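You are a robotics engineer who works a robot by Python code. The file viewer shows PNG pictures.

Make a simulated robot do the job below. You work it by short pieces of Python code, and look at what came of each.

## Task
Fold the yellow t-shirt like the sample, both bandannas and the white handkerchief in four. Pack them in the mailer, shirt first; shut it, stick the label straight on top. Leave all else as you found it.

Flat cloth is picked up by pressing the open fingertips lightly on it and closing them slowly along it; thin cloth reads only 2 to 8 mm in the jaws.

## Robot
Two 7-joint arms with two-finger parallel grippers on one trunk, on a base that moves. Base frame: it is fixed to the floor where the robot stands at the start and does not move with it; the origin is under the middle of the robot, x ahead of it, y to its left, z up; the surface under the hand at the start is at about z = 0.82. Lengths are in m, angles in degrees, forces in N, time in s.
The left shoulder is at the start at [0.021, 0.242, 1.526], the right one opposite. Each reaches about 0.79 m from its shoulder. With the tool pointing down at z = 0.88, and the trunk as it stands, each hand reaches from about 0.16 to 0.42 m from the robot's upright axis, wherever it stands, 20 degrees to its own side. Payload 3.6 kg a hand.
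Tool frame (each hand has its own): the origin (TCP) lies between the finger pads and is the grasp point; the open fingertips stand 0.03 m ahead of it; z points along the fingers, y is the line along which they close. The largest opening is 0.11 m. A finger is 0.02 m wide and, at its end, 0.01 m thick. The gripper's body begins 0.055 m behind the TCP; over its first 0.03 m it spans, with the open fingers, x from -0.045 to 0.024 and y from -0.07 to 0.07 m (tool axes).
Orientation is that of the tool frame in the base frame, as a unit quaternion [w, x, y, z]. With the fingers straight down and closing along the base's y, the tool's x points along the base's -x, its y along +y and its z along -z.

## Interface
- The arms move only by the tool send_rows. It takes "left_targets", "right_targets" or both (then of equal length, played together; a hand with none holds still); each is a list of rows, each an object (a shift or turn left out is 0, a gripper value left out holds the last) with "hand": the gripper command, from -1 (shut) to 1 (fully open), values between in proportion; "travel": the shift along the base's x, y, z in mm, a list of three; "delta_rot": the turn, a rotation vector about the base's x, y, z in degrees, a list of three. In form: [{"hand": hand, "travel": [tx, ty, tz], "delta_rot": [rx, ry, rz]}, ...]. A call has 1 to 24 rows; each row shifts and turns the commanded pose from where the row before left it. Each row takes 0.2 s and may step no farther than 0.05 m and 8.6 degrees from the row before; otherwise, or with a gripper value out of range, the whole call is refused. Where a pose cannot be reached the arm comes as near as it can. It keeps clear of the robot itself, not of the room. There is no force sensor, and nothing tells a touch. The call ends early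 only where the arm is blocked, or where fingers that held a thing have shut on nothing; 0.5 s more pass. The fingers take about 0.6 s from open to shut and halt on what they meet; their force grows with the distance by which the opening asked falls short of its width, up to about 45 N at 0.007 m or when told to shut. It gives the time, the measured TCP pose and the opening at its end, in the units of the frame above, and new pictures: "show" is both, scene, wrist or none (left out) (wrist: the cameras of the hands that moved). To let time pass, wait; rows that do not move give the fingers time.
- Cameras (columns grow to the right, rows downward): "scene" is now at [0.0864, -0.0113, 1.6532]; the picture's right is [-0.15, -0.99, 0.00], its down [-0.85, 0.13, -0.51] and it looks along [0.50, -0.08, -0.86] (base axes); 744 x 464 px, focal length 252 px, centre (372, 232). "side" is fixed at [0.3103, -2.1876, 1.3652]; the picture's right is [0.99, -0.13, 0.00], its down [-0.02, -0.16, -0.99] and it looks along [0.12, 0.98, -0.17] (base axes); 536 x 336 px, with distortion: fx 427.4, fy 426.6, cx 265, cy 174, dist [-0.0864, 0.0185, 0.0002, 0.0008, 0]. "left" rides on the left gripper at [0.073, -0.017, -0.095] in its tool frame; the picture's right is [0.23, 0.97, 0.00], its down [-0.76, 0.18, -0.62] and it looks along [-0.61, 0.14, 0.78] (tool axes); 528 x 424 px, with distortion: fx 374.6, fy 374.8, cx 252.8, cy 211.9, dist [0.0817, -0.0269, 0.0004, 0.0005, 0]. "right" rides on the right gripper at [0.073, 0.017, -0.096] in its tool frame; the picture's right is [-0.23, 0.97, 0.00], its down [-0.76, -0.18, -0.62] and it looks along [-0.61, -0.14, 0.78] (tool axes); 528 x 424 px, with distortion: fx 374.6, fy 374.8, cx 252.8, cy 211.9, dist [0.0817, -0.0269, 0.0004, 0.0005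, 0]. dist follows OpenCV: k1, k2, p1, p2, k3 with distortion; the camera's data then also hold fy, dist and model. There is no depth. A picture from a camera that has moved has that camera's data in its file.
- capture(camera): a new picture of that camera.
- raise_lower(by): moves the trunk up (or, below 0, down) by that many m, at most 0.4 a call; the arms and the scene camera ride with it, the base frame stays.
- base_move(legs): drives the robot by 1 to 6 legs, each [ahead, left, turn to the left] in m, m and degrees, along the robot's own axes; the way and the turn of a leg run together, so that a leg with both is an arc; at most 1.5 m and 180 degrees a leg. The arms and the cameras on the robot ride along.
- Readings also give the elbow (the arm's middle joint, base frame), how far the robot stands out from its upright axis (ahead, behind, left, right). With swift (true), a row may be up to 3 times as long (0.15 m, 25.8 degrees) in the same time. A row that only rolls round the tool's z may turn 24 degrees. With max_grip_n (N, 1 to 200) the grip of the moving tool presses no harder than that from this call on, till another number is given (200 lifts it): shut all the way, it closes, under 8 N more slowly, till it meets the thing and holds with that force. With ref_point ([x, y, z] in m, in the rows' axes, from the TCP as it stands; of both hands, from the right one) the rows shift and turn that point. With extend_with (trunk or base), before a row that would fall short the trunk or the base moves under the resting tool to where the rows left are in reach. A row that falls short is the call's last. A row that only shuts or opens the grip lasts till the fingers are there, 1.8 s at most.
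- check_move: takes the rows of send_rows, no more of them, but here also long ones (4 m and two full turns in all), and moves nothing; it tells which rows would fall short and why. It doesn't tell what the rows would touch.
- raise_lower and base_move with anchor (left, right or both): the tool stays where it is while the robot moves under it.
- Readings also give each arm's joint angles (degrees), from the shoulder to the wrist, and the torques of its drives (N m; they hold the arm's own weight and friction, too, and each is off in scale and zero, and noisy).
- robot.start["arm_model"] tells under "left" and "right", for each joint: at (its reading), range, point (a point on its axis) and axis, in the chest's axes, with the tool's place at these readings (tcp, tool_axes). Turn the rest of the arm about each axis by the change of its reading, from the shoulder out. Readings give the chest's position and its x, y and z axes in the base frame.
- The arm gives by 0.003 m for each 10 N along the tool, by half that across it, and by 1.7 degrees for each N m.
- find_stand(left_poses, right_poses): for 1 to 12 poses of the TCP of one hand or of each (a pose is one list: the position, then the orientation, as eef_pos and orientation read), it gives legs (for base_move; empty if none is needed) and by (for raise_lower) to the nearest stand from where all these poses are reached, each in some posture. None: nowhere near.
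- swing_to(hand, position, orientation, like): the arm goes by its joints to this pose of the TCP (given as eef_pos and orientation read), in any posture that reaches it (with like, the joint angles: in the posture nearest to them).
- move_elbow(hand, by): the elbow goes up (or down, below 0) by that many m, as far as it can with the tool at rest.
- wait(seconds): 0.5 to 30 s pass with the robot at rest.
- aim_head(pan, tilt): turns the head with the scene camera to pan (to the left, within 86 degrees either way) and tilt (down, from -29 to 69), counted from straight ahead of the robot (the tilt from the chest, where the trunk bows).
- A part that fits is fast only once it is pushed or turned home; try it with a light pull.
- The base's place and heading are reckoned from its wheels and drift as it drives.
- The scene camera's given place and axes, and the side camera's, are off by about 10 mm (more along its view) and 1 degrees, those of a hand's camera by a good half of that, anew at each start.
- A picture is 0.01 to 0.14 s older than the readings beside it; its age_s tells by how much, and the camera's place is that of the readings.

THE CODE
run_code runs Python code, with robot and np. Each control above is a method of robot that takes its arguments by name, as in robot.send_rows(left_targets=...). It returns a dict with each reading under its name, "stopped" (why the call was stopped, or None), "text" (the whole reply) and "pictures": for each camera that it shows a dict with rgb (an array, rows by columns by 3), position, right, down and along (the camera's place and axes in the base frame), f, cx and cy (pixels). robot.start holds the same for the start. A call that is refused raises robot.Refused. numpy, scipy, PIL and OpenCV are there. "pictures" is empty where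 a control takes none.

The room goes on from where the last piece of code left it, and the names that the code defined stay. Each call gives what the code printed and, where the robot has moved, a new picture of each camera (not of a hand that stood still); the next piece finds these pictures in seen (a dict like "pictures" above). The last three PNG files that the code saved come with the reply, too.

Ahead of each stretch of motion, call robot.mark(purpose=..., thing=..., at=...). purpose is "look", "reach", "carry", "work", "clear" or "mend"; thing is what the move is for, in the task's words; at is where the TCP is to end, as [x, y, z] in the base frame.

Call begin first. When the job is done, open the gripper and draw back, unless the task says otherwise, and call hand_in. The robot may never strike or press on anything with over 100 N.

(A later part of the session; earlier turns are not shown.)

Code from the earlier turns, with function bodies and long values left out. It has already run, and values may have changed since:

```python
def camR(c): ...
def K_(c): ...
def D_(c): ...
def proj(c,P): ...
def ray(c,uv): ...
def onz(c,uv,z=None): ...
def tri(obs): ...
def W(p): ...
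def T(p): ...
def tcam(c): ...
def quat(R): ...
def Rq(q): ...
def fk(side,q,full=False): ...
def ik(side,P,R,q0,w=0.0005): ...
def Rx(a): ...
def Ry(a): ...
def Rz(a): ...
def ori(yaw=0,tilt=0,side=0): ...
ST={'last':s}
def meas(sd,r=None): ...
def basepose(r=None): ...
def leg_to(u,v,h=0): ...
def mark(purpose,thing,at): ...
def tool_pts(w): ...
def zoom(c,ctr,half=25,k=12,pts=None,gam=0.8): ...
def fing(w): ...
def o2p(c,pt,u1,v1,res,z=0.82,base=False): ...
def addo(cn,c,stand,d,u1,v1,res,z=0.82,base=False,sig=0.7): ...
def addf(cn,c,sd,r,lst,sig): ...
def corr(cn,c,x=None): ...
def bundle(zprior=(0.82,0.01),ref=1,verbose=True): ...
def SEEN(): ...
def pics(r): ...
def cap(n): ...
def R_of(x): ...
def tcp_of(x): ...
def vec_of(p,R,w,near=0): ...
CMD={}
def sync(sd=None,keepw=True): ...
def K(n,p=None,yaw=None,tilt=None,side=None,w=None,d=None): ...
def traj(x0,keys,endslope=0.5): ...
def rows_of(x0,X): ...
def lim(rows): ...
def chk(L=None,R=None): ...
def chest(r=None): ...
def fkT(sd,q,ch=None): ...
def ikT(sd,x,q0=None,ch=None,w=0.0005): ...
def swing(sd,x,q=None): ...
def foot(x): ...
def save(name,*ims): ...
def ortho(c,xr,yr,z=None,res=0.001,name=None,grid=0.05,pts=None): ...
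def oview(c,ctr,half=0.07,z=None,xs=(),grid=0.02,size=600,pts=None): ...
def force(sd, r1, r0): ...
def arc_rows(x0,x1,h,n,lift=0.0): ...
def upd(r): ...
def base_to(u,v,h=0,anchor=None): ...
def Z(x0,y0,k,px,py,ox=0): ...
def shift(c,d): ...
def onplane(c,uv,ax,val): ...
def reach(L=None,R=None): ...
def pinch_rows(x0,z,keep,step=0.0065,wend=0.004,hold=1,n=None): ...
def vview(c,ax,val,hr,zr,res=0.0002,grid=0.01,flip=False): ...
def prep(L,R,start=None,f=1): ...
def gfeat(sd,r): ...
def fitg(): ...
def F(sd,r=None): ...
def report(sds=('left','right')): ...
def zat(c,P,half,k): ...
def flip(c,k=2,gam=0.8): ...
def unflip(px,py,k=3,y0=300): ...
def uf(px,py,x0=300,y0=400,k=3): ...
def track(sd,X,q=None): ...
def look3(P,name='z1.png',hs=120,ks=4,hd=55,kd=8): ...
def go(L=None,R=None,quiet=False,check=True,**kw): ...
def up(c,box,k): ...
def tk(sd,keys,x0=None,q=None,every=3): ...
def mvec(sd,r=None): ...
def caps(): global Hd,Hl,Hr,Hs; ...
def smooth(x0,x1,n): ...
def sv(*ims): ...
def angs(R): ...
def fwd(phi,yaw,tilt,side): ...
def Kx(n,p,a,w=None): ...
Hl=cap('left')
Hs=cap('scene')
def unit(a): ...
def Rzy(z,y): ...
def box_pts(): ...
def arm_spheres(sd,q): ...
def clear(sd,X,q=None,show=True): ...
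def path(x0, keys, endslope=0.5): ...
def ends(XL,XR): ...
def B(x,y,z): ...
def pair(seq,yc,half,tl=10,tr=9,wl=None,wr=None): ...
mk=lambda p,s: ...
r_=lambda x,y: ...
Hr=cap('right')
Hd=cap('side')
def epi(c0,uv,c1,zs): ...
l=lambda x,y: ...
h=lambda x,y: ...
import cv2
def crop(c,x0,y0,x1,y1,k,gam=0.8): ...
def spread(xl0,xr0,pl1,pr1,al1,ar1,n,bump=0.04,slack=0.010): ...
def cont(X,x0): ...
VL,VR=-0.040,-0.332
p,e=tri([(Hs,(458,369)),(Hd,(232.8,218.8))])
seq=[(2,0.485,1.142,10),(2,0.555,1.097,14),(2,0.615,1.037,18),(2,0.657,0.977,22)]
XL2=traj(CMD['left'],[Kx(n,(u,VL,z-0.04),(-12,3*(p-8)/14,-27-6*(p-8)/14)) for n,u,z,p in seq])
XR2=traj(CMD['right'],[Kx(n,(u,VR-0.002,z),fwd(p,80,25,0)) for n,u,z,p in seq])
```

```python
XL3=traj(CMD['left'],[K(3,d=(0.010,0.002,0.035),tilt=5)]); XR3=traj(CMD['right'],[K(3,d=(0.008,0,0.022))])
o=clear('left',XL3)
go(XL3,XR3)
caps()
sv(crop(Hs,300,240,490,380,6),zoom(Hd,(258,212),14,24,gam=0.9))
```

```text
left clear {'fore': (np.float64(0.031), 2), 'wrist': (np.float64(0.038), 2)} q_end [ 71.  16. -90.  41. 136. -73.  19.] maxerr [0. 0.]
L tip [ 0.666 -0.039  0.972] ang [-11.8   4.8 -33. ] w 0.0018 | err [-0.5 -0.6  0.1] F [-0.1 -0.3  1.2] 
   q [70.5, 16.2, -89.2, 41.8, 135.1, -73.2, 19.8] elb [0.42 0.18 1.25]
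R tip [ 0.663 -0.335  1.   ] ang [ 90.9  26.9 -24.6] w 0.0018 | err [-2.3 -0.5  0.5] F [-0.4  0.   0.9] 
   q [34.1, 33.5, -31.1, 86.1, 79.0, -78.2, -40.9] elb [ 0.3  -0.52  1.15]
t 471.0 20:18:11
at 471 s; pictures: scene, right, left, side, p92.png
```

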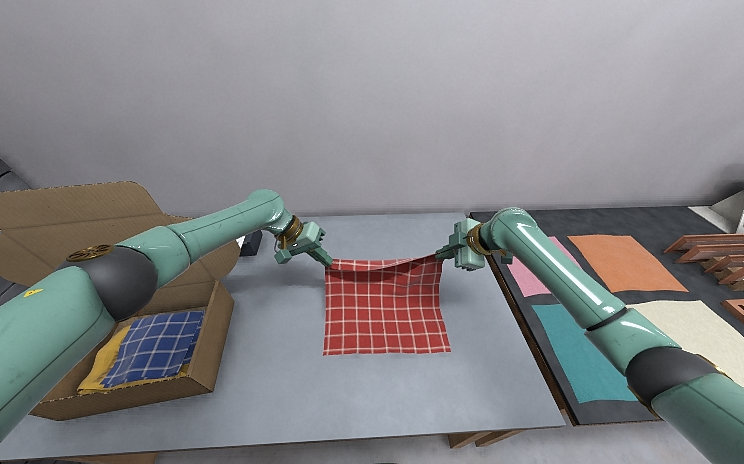

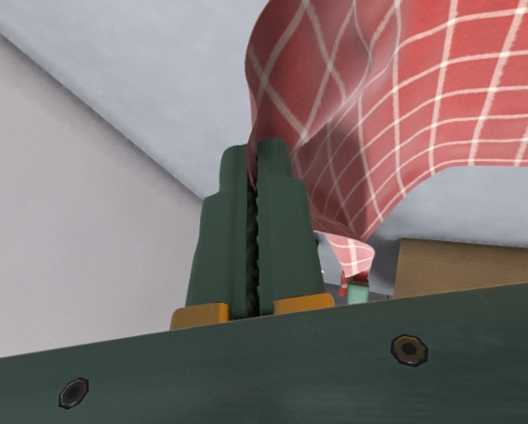

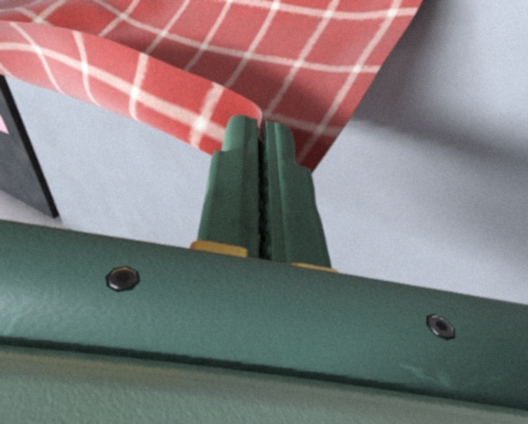

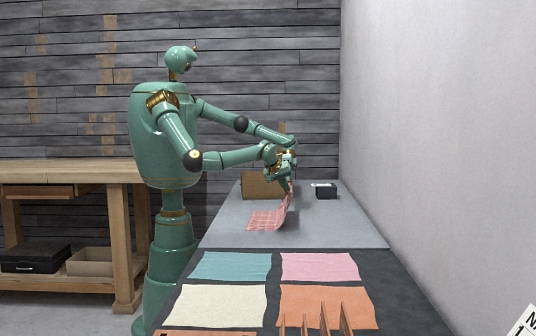

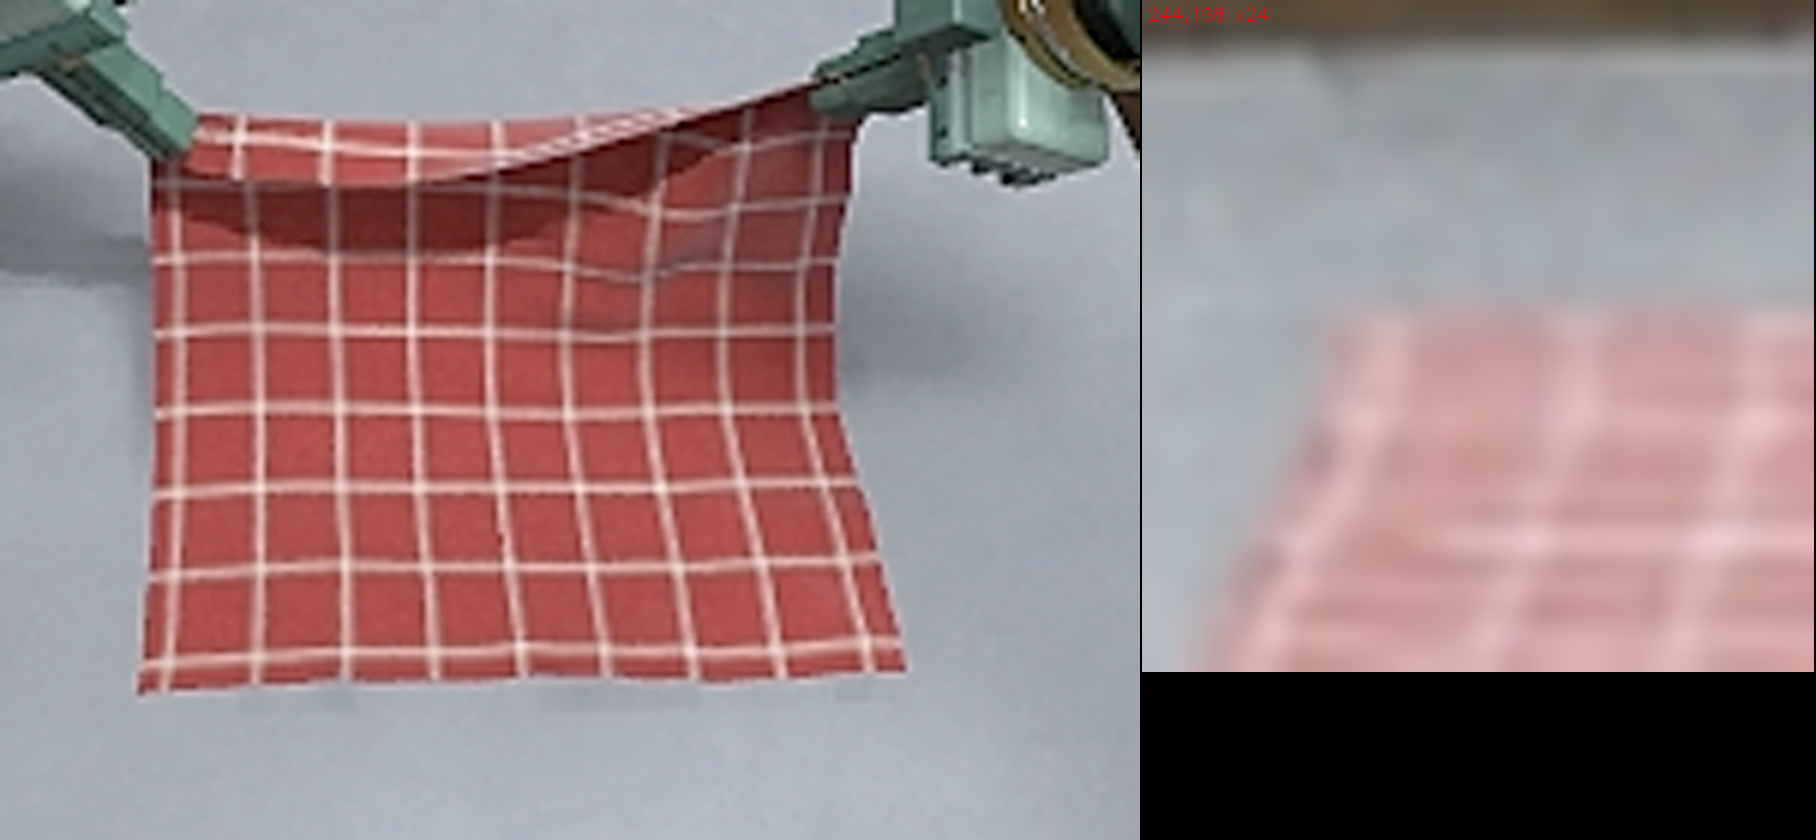

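```python
for px in [(138,694),(520,679),(907,669),(153,497),(864,482)]:
    print(px,np.round(onz(Hs,[(300+px[0]/6-.5,240+px[1]/6-.5)],0.8205)[0],3))
for sd in('left','right'):
    print(sd,np.round((proj(Hs,mvec(sd)[:3])[0]-np.array([300,240])+.5)*6))
print(fwd(39,80,16,0),fwd(39,80,22,0))
```

```text
(138, 694) [ 0.485 -0.019  0.82 ]
(520, 679) [ 0.483 -0.187  0.82 ]
(907, 669) [ 0.479 -0.359  0.82 ]
(153, 497) [ 0.576 -0.019  0.82 ]
(864, 482) [ 0.567 -0.362  0.82 ]
left [173. 148.]
right [830.  92.]
[ 92.646  18.618 -40.843] [ 96.908  23.107 -42.362]
at 471 s; pictures: none, as the robot has not moved
```

```python
kl=[Kx(3,(0.612,-0.040,0.928),(-12,2,-36)),Kx(2,(0.549,-0.040,0.886),(-12,0,-40)),Kx(2,(0.506,-0.040,0.855),(-12,0,-42)),Kx(2,(0.489,-0.040,0.837),(-12,0,-43))]
kr=[Kx(3,(0.612,-0.335,0.952),fwd(28,80,24,0)),Kx(2,(0.551,-0.336,0.896),fwd(34,80,22,0)),Kx(2,(0.510,-0.337,0.860),fwd(38,80,21,0)),Kx(2,(0.492,-0.338,0.841),fwd(39,80,20,0))]
XL4=traj(CMD['left'],kl); XR4=traj(CMD['right'],kr)
o=clear('left',XL4); o=clear('right',XR4)
mark('work','red bandanna',(0.489,-0.04,0.837))
go(XL4,XR4)
caps()
sv(crop(Hs,290,260,490,390,7))
sv(Hl['rgb'],Hr['rgb'])
```

```text
left clear {'fore': (np.float64(0.033), 0), 'wrist': (np.float64(0.038), 0)} q_end [ 48.  30. -90.  67. 129. -52.  10.] maxerr [0. 0.]
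right clear {} q_end [-11.  32. -24.  99.  35. -33. -54.] maxerr [0. 0.]
L tip [ 0.489 -0.041  0.838] ang [-12.    0.1 -42.8] w 0.0018 | err [-0.4 -0.5  0.6] F [-0.1  0.6  1.1] 
   q [49.8, 30.8, -92.6, 67.6, 130.3, -49.9, 9.3] elb [0.34 0.25 1.17]
R tip [ 0.489 -0.338  0.842] ang [ 95.6  22.  -41.7] w 0.0018 | err [-2.7  0.3  0.8] F [-0.1 -0.3  0.8] 
   q [-11.0, 33.0, -23.9, 100.2, 34.7, -32.7, -53.5] elb [ 0.1  -0.52  1.1 ]
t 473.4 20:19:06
at 473 s; pictures: scene, right, left, side, p93.png, p94.png
```

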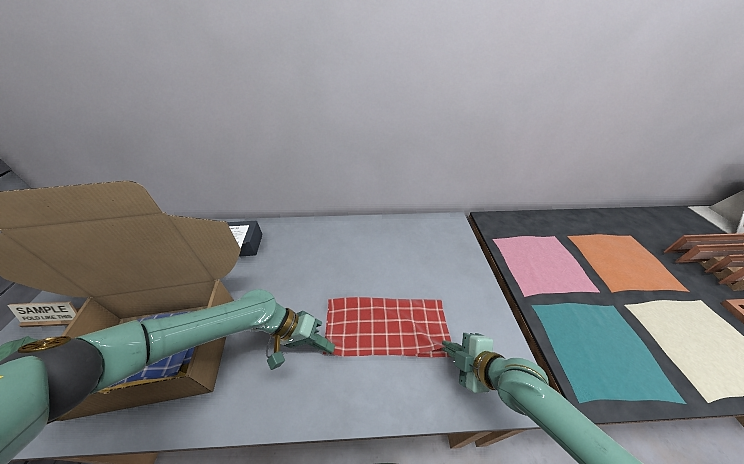

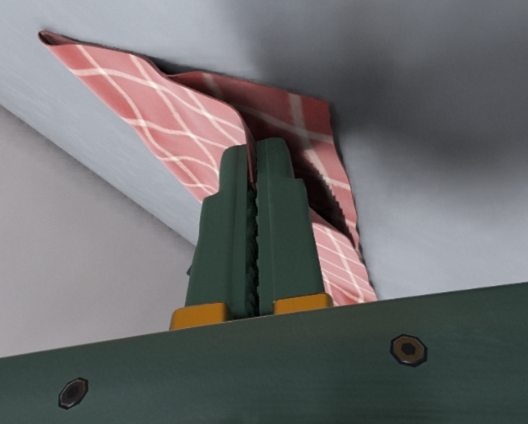

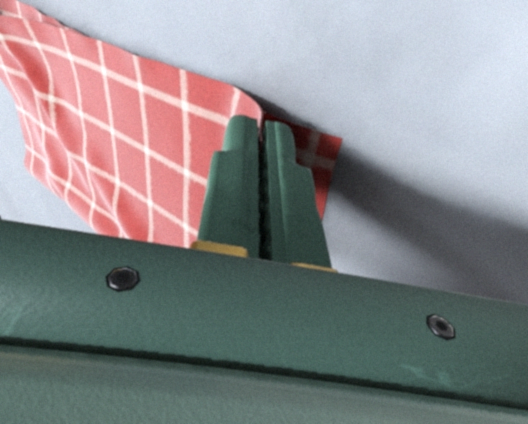

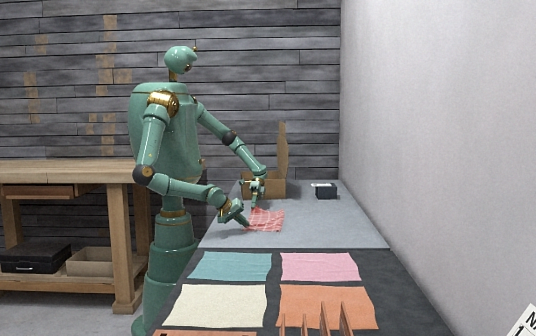

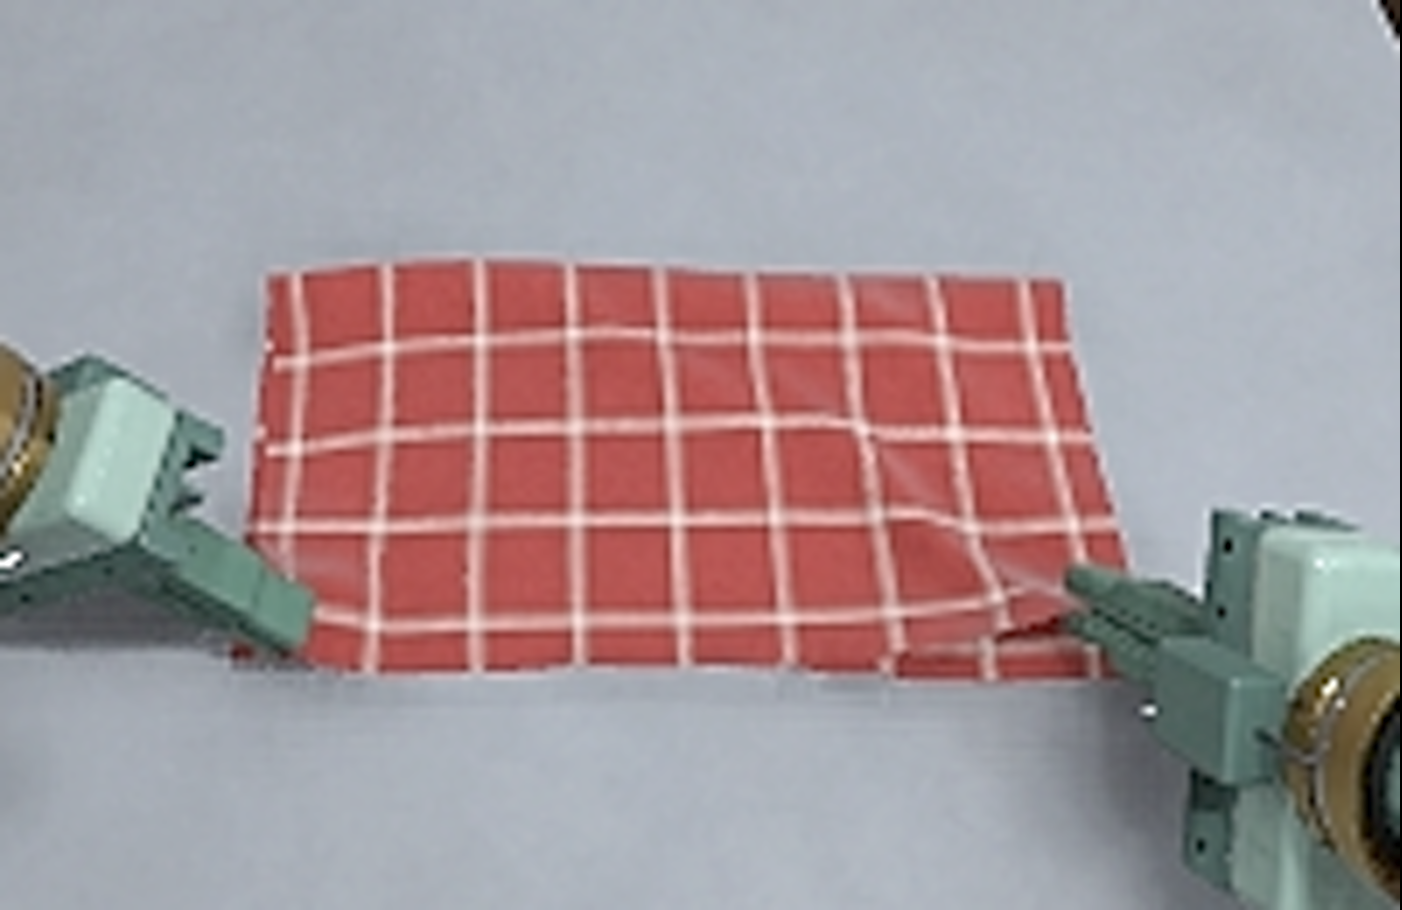

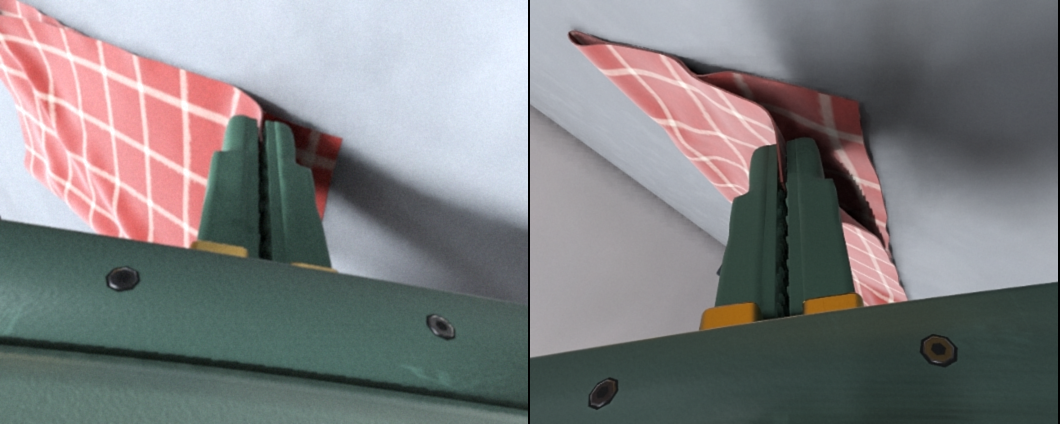

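```python
zl=R_of(CMD['left'])[:,2]; zr=R_of(CMD['right'])[:,2]
pl=CMD['left'][:3]; pr=CMD['right'][:3]
kl=[K(2,w=0.016),K(2,p=pl-0.035*zl),K(5,p=(0.47,-0.02,0.95),yaw=-5,tilt=8,side=-15,w=0.05)]
kr=[K(2,w=0.016),K(2,p=pr-0.035*zr),K(5,p=(0.53,-0.37,0.96),yaw=110,tilt=15,side=-22,w=0.05)]
XL=traj(CMD['left'],kl); XR=traj(CMD['right'],kr)
o=clear('left',XL); o=clear('right',XR)
mark('clear','red bandanna',(0.47,-0.02,0.95))
go(XL,XR)
caps()
im=ortho(Hs,(0.42,0.72),(-0.42,0.04),z=0.823,res=0.0003)
sv(im)
```

```text
left clear {} q_end [  70.   40. -104.  113.   76.  -65.   93.] maxerr [0. 0.]
right clear {} q_end [ 18.  50. -33. 108.  81. -79. -52.] maxerr [0. 0.]
L tip [ 0.47  -0.021  0.951] ang [ -5.1   8.1 -14.8] w 0.0504 | err [-0.1 -0.9  0.7] F [ 0.4 -0.1  0.8] 
   q [78.8, 37.5, -114.7, 112.9, 74.8, -57.3, 95.4] elb [0.39 0.29 1.29]
R tip [ 0.527 -0.37   0.962] ang [110.1  15.3 -22.2] w 0.0497 | err [-2.7 -0.4  1.5] F [-1.1 -0.5  1.6] 
   q [18.9, 51.6, -34.7, 108.0, 81.6, -76.5, -51.9] elb [ 0.22 -0.6   1.17]
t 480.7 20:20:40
at 481 s; pictures: scene, right, left, side, p95.png
```

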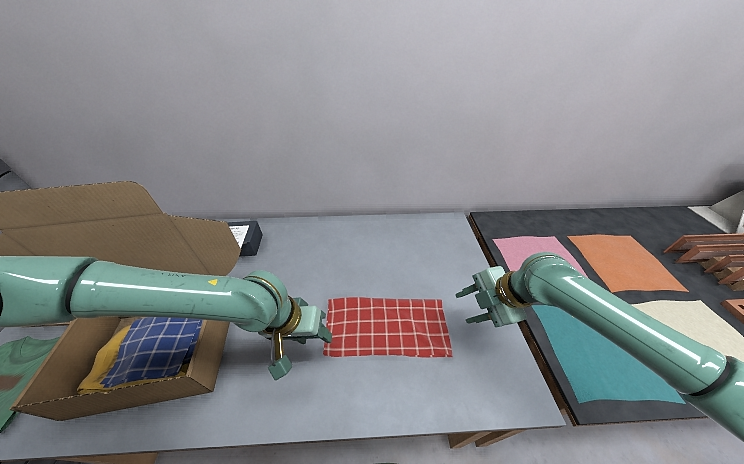

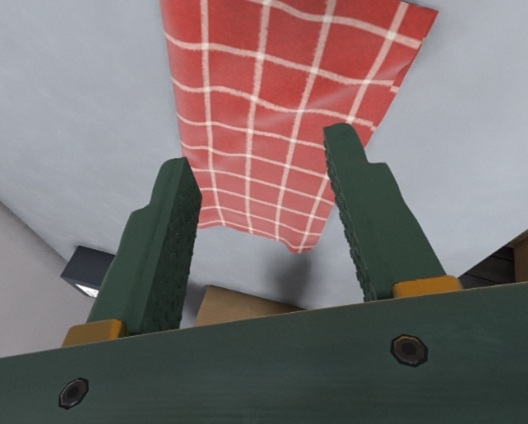

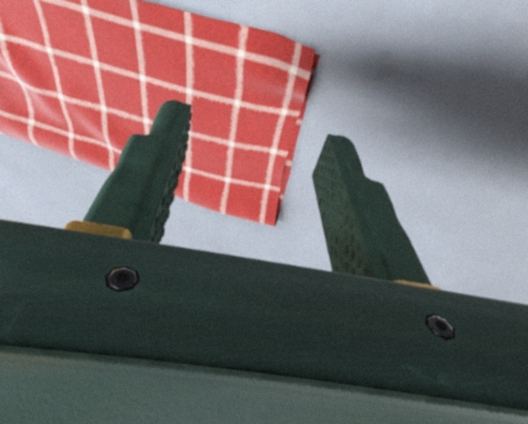

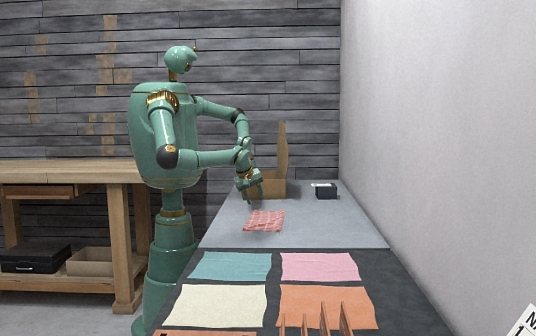

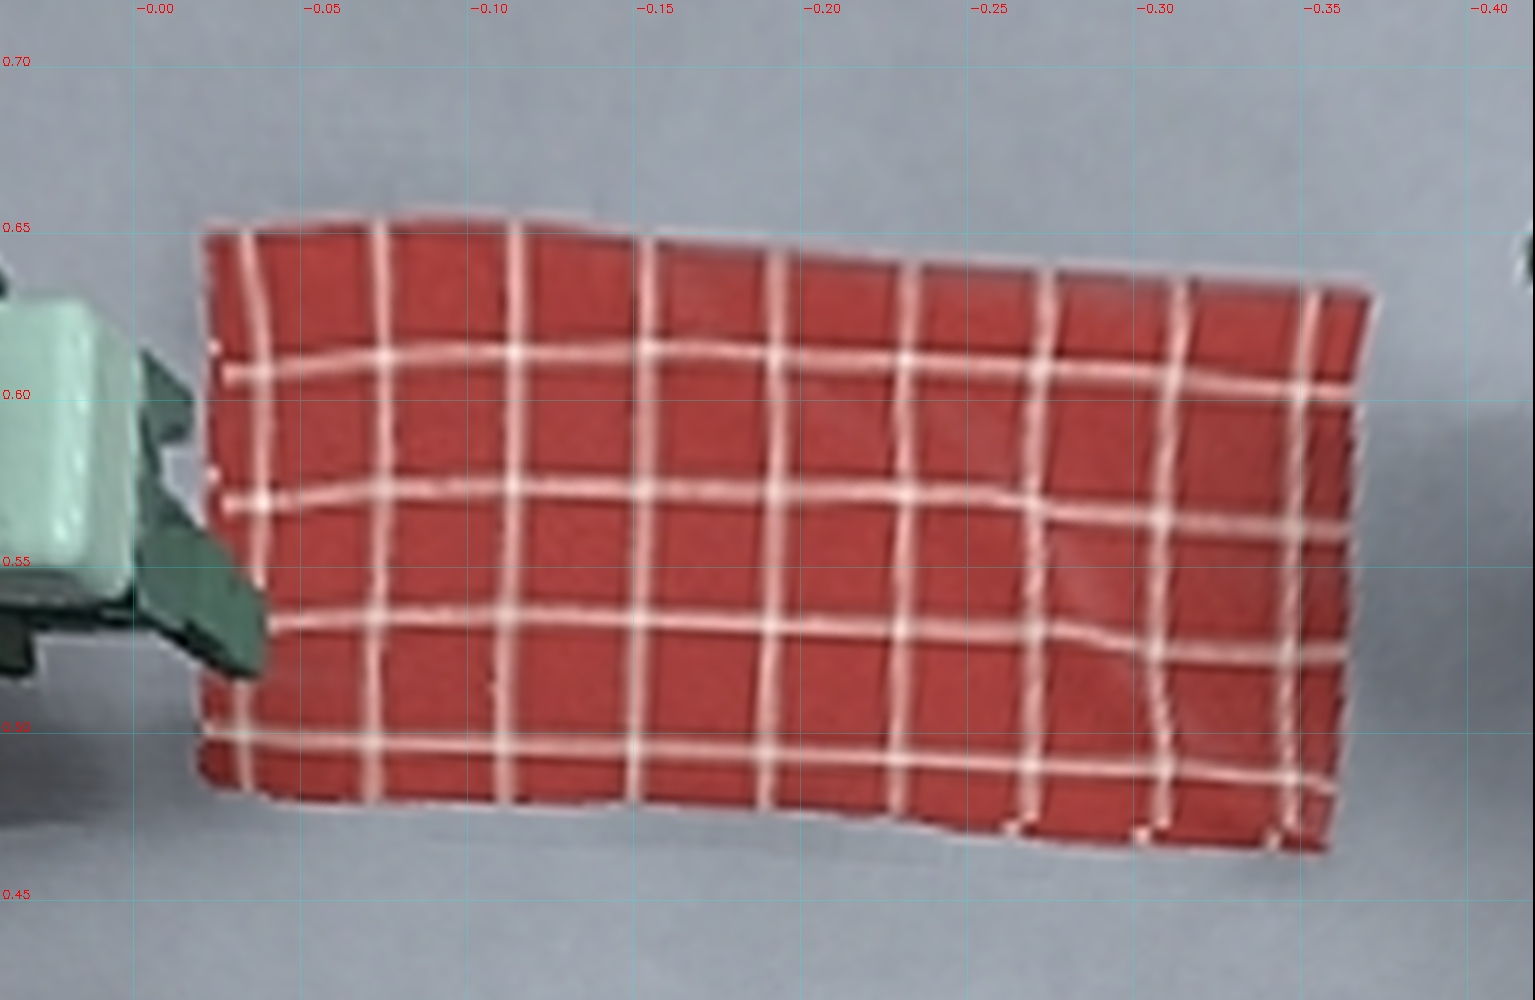

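```python
mark('reach','red bandanna middle line',(0.49,-0.189,0.86))
r=upd(robot.raise_lower(by=-0.18,anchor='both')); print(r['stopped'])
sync(); report()
for far,near in (('right','left'),):
    X,o=tk('right',[K(7,p=(0.62,-0.25,0.92),yaw=160,tilt=0,side=-8,w=0.067),K(4,p=(0.628,-0.195,0.86),yaw=177.5,tilt=0,side=0)])
    X,o=tk('left',[K(7,p=(0.485,-0.15,0.91),yaw=-2.5,tilt=12,side=-4,w=0.067),K(4,p=(0.492,-0.189,0.86),side=0)])
```

```text
None
L tip [ 0.47  -0.021  0.952] ang [ -5.    8.  -14.9] w 0.0504 | err [0. 0. 0.] F [-0.4  1.4  2.5] 
   q [109.1, 44.6, -107.1, 135.1, 102.2, -73.4, 106.0] elb [0.41 0.32 1.22]
R tip [ 0.527 -0.37   0.962] ang [110.1  15.2 -22.2] w 0.0497 | err [0. 0. 0.] F [-1.9 -1.2  2.3] 
   q [39.1, 66.9, -28.0, 130.5, 107.5, -95.3, -27.9] elb [ 0.27 -0.65  1.08]
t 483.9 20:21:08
r [ 0.568 -0.326  0.949] [129.   8. -17.] q [  56.   49.  -42.  117.  113. -115.  -36.] err [0. 0.] elb [ 0.35 -0.59  1.06] wr [ 0.54 -0.39  1.16]
r [ 0.613 -0.267  0.928] [154.   1. -10.] q [  65.   32.  -52.  100.  112. -128.  -53.] err [0. 0.] elb [ 0.42 -0.51  1.05] wr [ 0.6  -0.3   1.15]
r [ 0.625 -0.218  0.889] [170.   0.  -3.] q [  66.   19.  -56.   88.  107. -132.  -67.] err [0. 0.] elb [ 0.44 -0.44  1.04] wr [ 0.62 -0.23  1.11]
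r [ 0.628 -0.195  0.86 ] [178.   0.   0.] q [  64.   13.  -58.   81.  100. -131.  -76.] err [0. 0.] elb [ 0.44 -0.41  1.03] wr [ 0.63 -0.2   1.08]
l [ 0.475 -0.072  0.938] [ -4.  10. -11.] q [ 109.   30. -108.  130.   99.  -76.  120.] err [0. 0.] elb [0.45 0.25 1.23] wr [ 0.44 -0.03  1.15]
l [ 0.483 -0.135  0.918] [-3. 12. -5.] q [ 109.   12. -110.  119.   99.  -80.  130.] err [0. 0.] elb [0.48 0.16 1.23] wr [ 0.44 -0.11  1.13]
l [ 0.489 -0.173  0.884] [-2. 12. -2.] q [ 105.    1. -112.  108.  100.  -81.  131.] err [0. 0.] elb [0.49 0.1  1.21] wr [ 0.44 -0.16  1.1 ]
l [ 0.492 -0.189  0.86 ] [-2. 12.  0.] q [ 102.   -3. -114.  102.   99.  -82.  130.] err [0. 0.] elb [0.48 0.07 1.19] wr [ 0.45 -0.19  1.08]
at 484 s; pictures: scene, side
```

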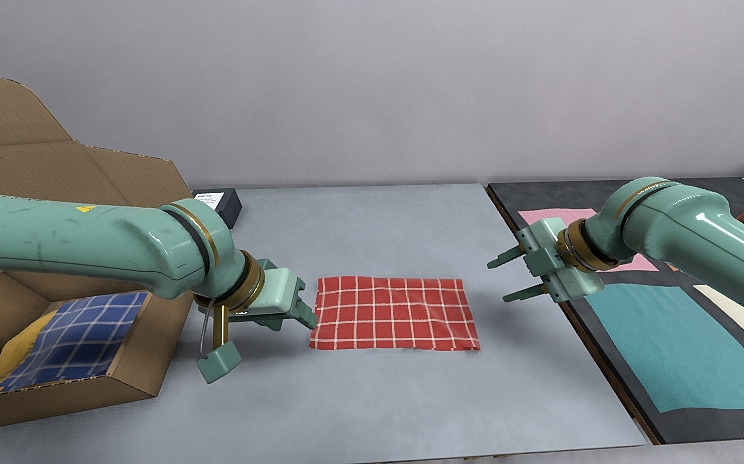

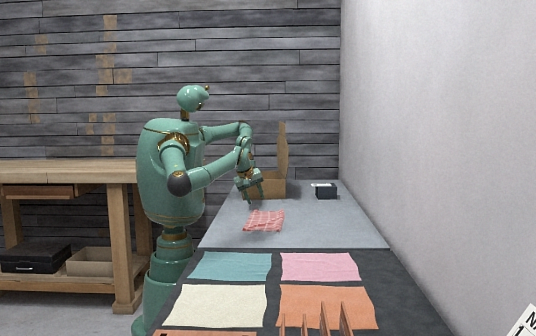

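```python
caps()
sv(ortho(Hs,(0.44,0.68),(-0.40,0.02),z=0.823,res=0.0003))
kr=[K(7,p=(0.622,-0.25,0.92),yaw=160,tilt=0,side=-8,w=0.067),K(5,p=(0.629,-0.195,0.845),yaw=177.5,tilt=0,side=0)]
kl=[K(7,p=(0.485,-0.15,0.91),yaw=-2.5,tilt=12,side=-4,w=0.067),K(5,p=(0.494,-0.189,0.845),side=0)]
XL=traj(CMD['left'],kl); XR=traj(CMD['right'],kr)
print(reach(XL,XR)); o=clear('left',XL)
XL2=traj(XL[-1],[K(2,d=(0,0,-0.023))]); XR2=traj(XR[-1],[K(2,d=(0,0,-0.023))])
print(reach(np.vstack([XL,XL2]),np.vstack([XR,XR2])))
```

```text
stretched 12 -> 14
every row is in reach
left clear {} q_end [ 100.   -4. -115.  100.   97.  -81.  130.] maxerr [0. 0.]
stretched 14 -> 16
every row is in reach
at 484 s; pictures: scene, side, p96.png
```

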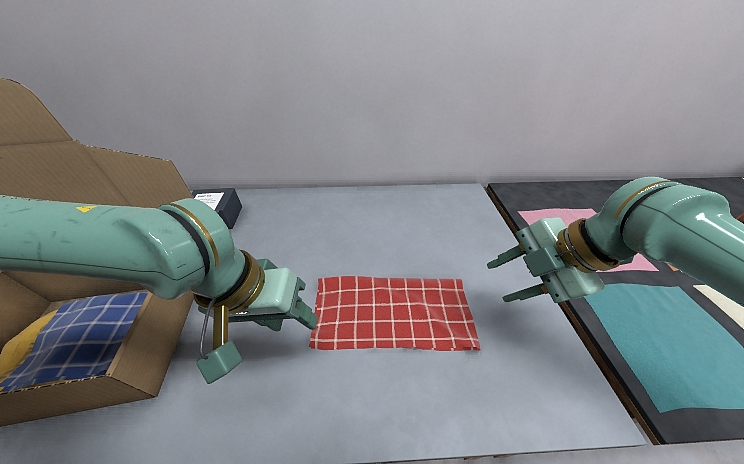

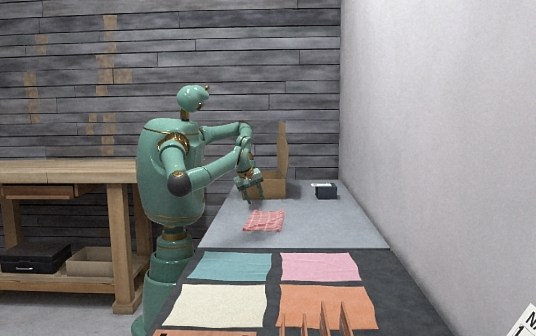

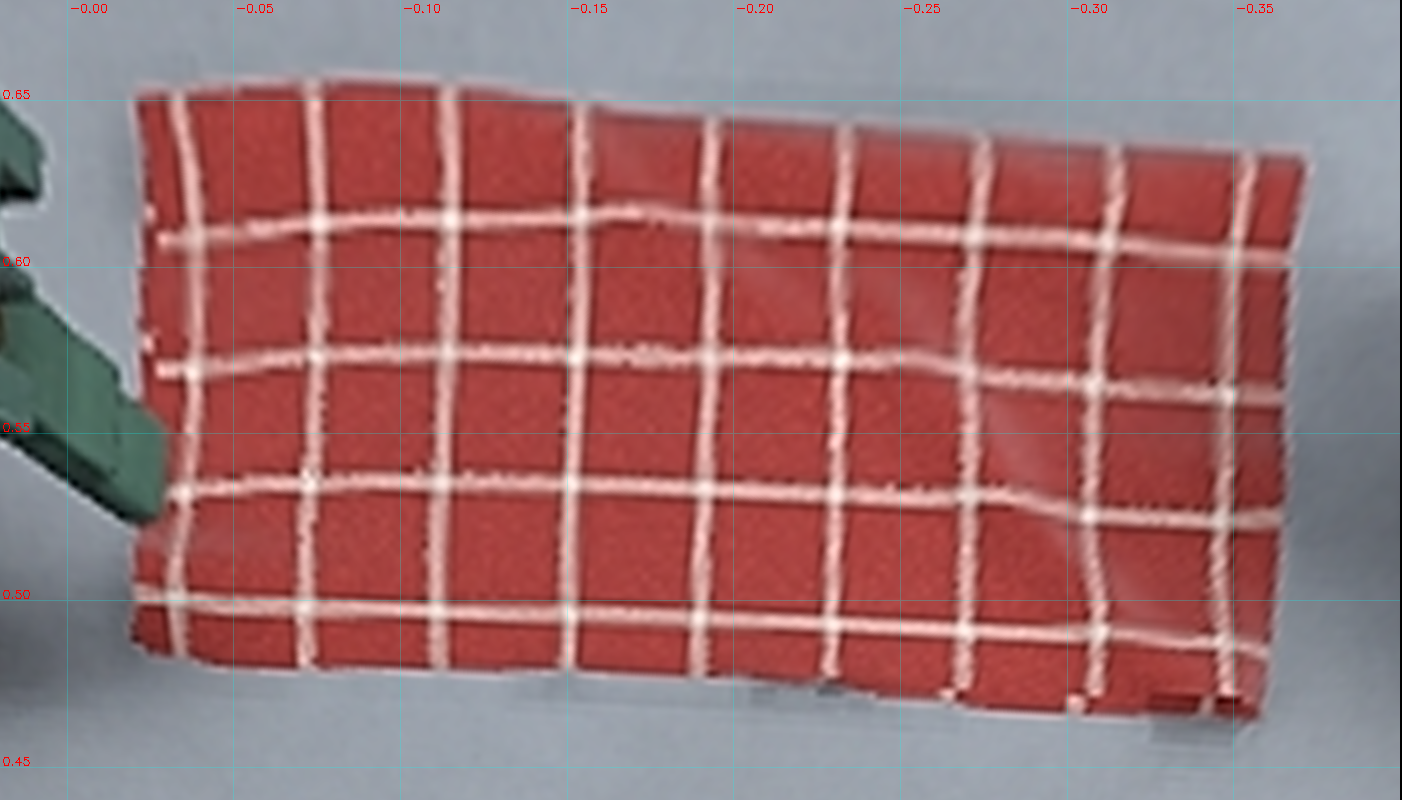

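```python
go(XL,XR)
caps()
def ov(c,sd,z=0.822):
    x=mvec(sd); R_=R_of(x); im=c['rgb'].copy(); im=cv2.resize(im,None,fx=1.8,fy=1.8,interpolation=cv2.INTER_CUBIC)
    for s in (1,-1):
        pts=[]
        for xx,yy in[(-0.01,0),(0.01,0),(0.01,0.01),(-0.01,0.01)]:
            P=x[:3]+R_@np.array([xx,s*(x[6]/2+yy),0]); P[2]=z; pts.append(proj(c,P)[0]*1.8+0.4)
        cv2.polylines(im,[np.int32(pts)],True,(0,255,0),1)
    a=[]
    for xx in(-0.04,0.04):
        P=x[:3]+R_@np.array([xx,0,0]); P[2]=z; a.append(proj(c,P)[0]*1.8+0.4)
    cv2.line(im,tuple(np.int32(a[0])),tuple(np.int32(a[1])),(0,0,255),1)
    return im
sv(ov(Hl,'left'),ov(Hr,'right'))
```

```text
stretched 12 -> 14
L tip [ 0.493 -0.19   0.844] ang [-2.6 11.9  0. ] w 0.0673 | err [-0.7 -0.7 -0.8] F [0.2 0.2 2. ] 
   q [100.8, -4.1, -114.9, 100.7, 97.8, -80.4, 129.9] elb [0.48 0.07 1.18]
R tip [ 0.63  -0.195  0.844] ang [177.4  -0.    0.2] w 0.0677 | err [ 0.8  0.5 -1.1] F [-0.8 -0.2  1.1] 
   q [62.9, 12.3, -57.0, 79.9, 97.5, -130.5, -77.6] elb [ 0.44 -0.41  1.01]
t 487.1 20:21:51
at 487 s; pictures: scene, right, left, side, p97.png
```

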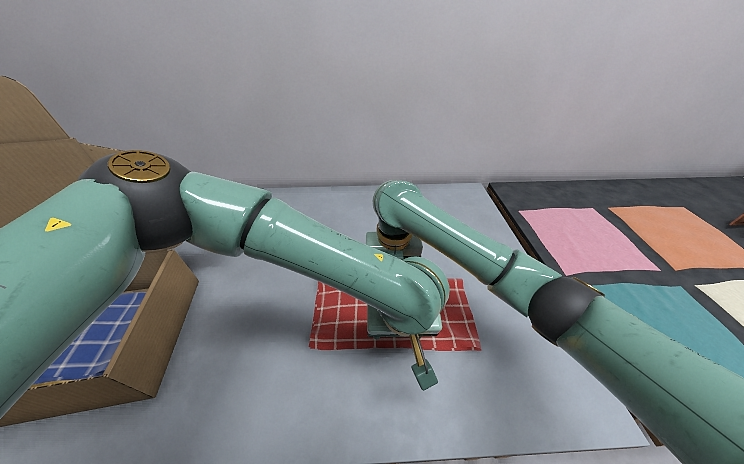

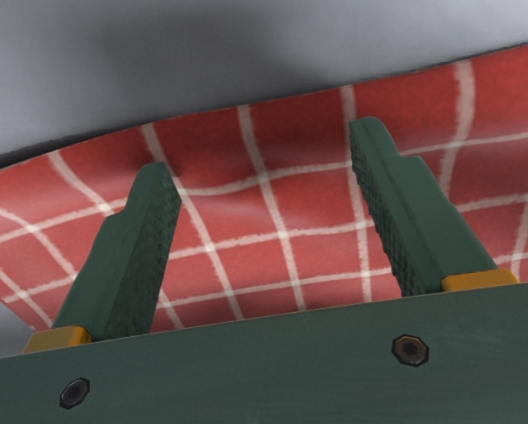

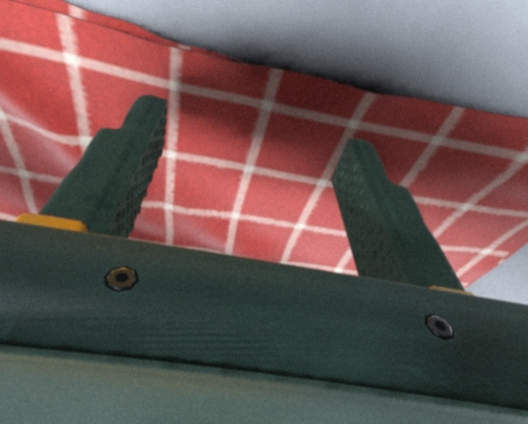

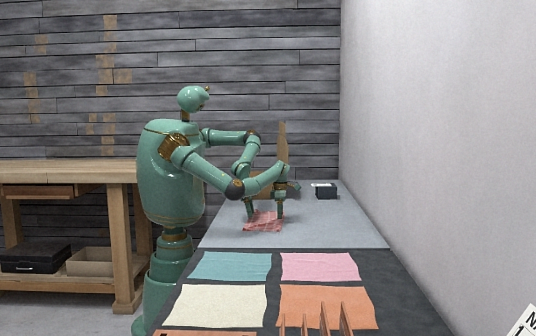

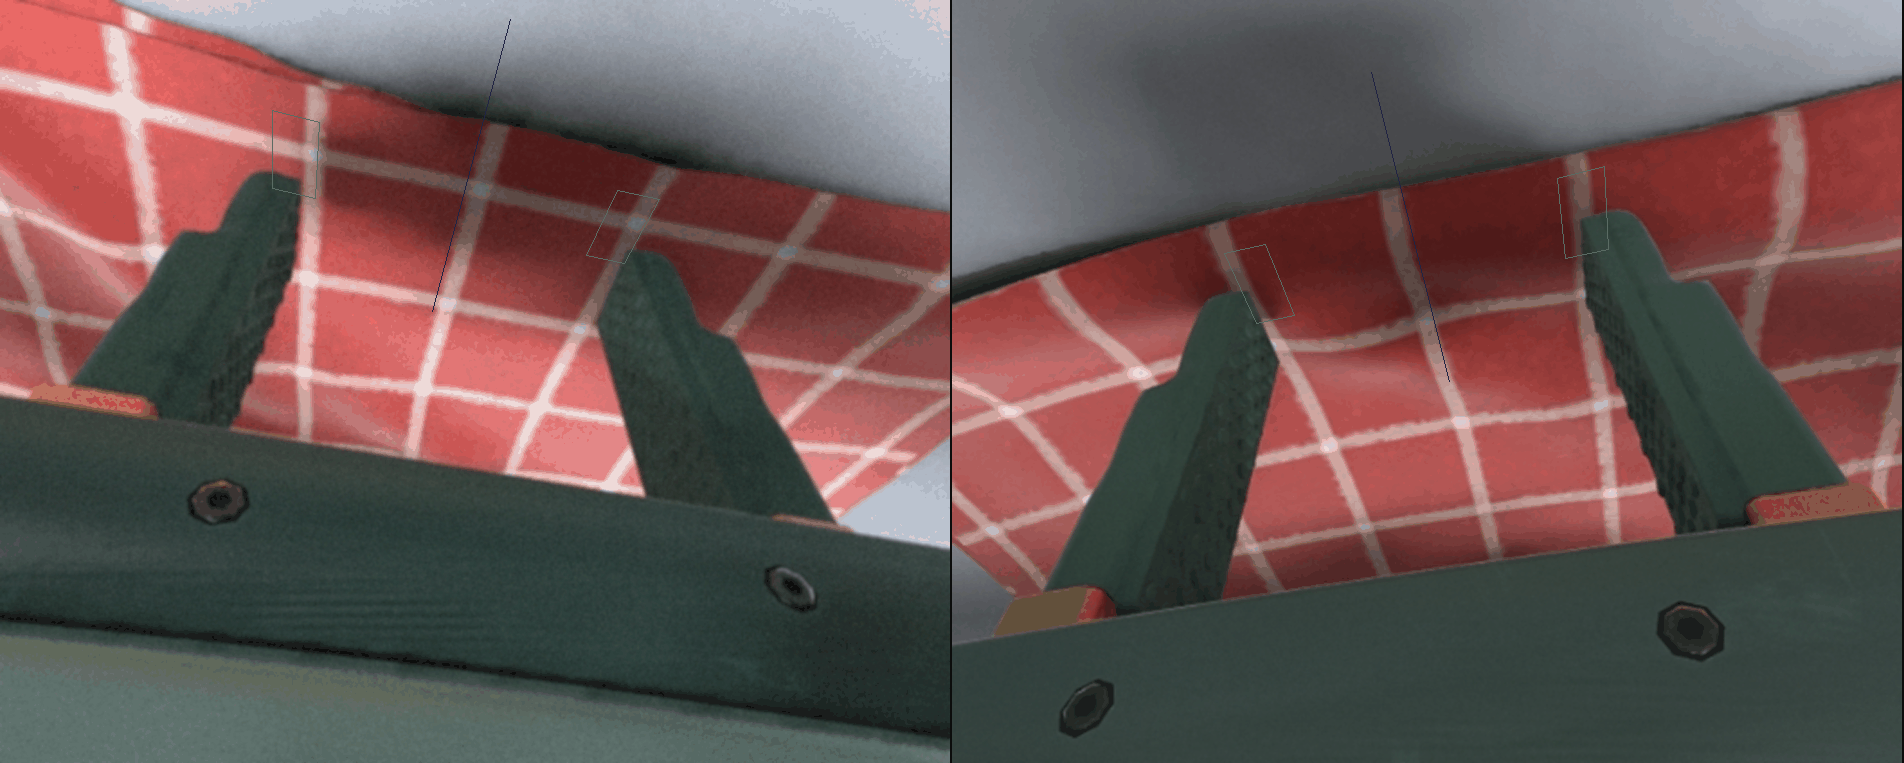

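```python
F0={sd:F(sd) for sd in('left','right')}
q0={sd:np.array(ST['last'][sd+'_joint angles']) for sd in F0}
go([K(3,p=(0.494,-0.1875,0.8200),side=-0.1)],[K(3,p=(0.626,-0.1945,0.8240))])
for sd in F0: print(sd,np.round(F(sd)-F0[sd],1))
caps()
sv(ov(Hl,'left'),ov(Hr,'right'))
```

```text
L tip [ 0.494 -0.189  0.821] ang [-2.7 12.  -0.1] w 0.0666 | err [-0.  -1.   1.4] F [ 0.3 -0.3  8.8] 
   q [97.8, -4.3, -116.6, 98.9, 94.3, -79.0, 129.5] elb [0.48 0.07 1.17]
R tip [ 0.627 -0.194  0.825] ang [177.3  -0.2   0.1] w 0.0673 | err [0.6 0.5 0.7] F [-0.6 -0.3  4.7] 
   q [60.6, 12.0, -56.9, 79.1, 93.4, -127.2, -80.4] elb [ 0.43 -0.4   1.  ]
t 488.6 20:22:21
left [ 0.1 -0.5  6.8]
right [ 0.2 -0.1  3.6]
at 489 s; pictures: scene, right, left, side, p98.png
```

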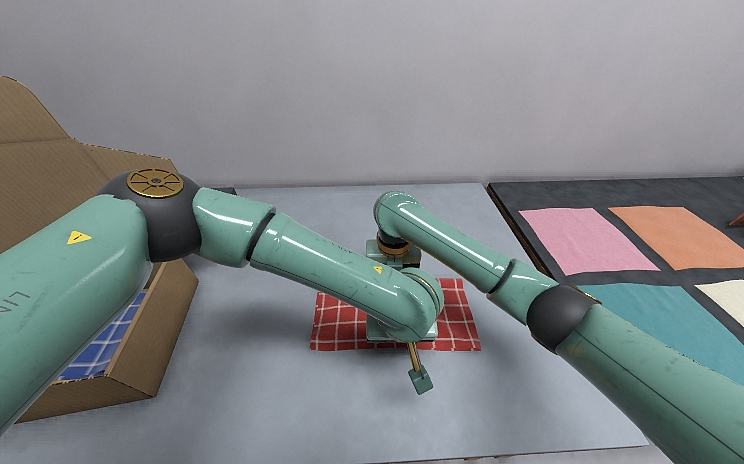

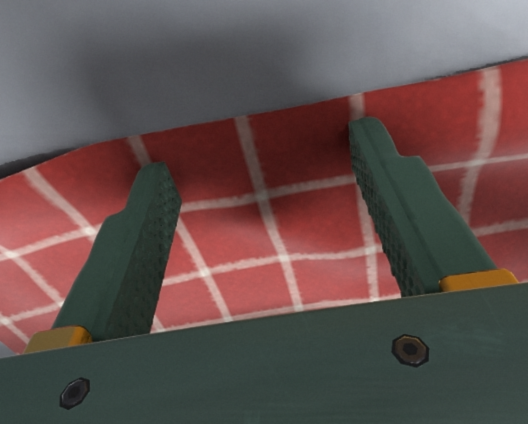

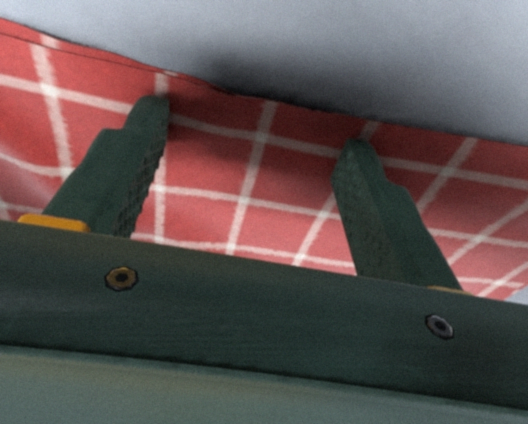

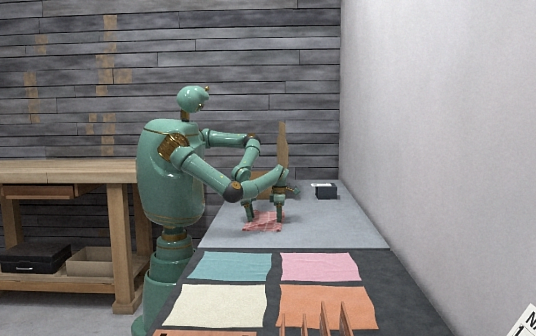

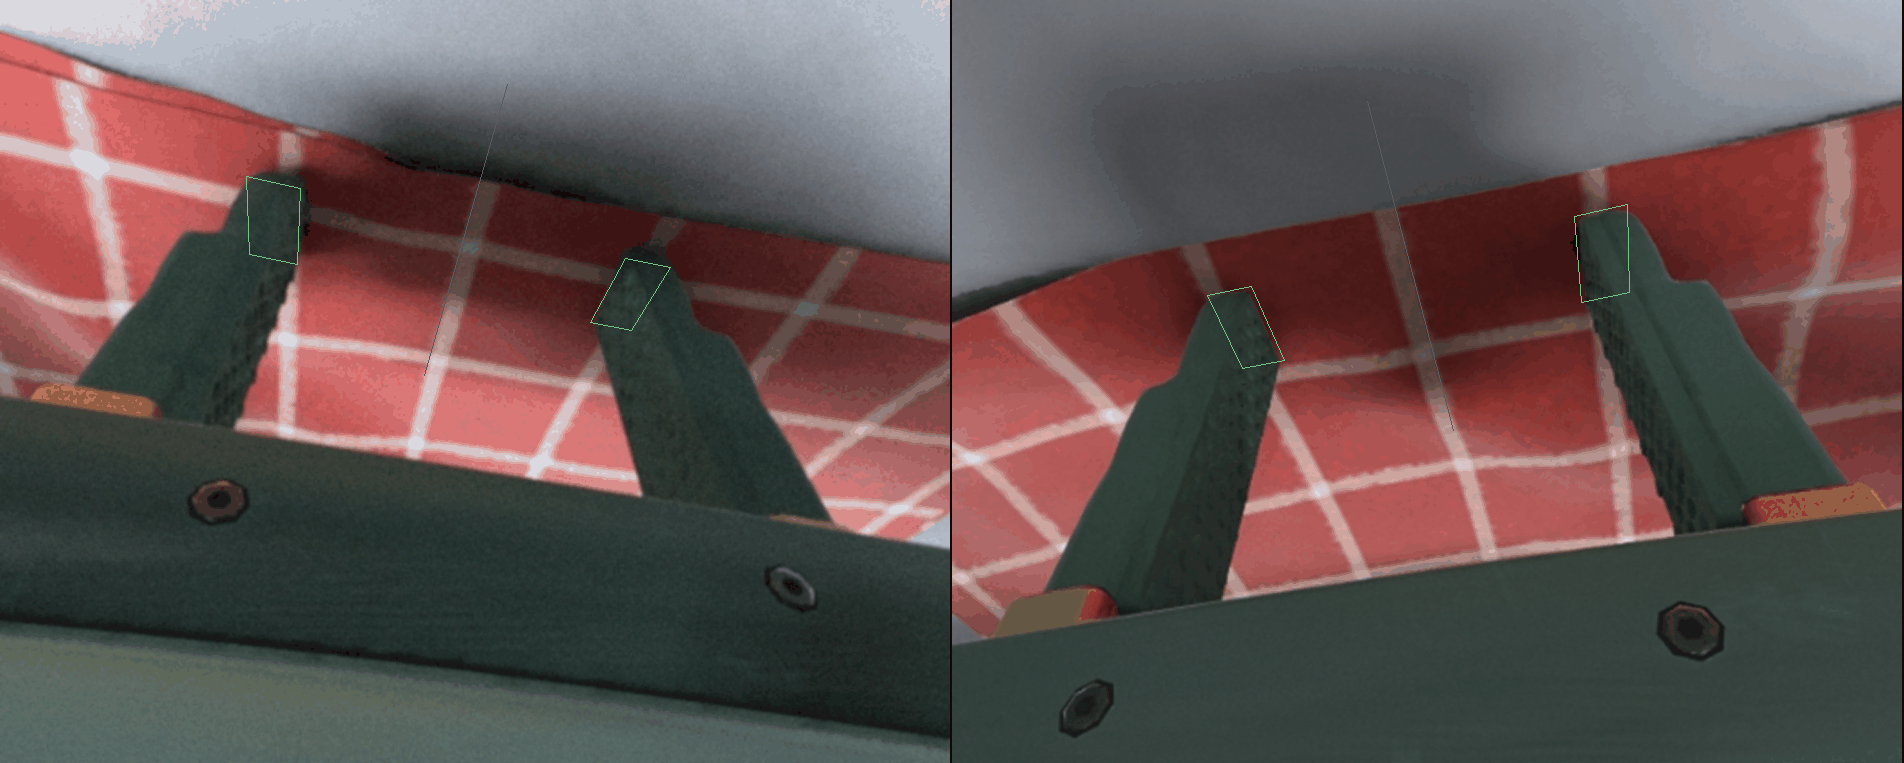

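```python
mark('work','red bandanna middle line',CMD['left'][:3])
xl,xr=CMD['left'].copy(),CMD['right'].copy(); xr[2]=0.8231
def steps(x,ws):
    X=[]
    for w in ws: y=x.copy(); y[6]=w; X.append(y)
    return np.array(X)
ws=[0.067,0.0605,0.054,0.0475]
go(steps(xl,ws),steps(xr,ws))
caps()
sv(ov(Hl,'left'),ov(Hr,'right'))
```

```text
L tip [ 0.494 -0.187  0.822] ang [-2.5 12.   0.2] w 0.0457 | err [-0.3  0.3  1.6] F [1.2 0.8 9.6] 
   q [97.8, -4.4, -116.7, 98.9, 94.5, -79.1, 129.7] elb [0.48 0.07 1.17]
R tip [ 0.627 -0.194  0.825] ang [177.3  -0.2  -0. ] w 0.0464 | err [0.8 0.7 1.6] F [-0.   0.6  5.6] 
   q [60.6, 12.1, -56.9, 79.1, 93.3, -127.1, -80.5] elb [ 0.43 -0.4   1.  ]
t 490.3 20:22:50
at 490 s; pictures: scene, right, left, side, p99.png
```

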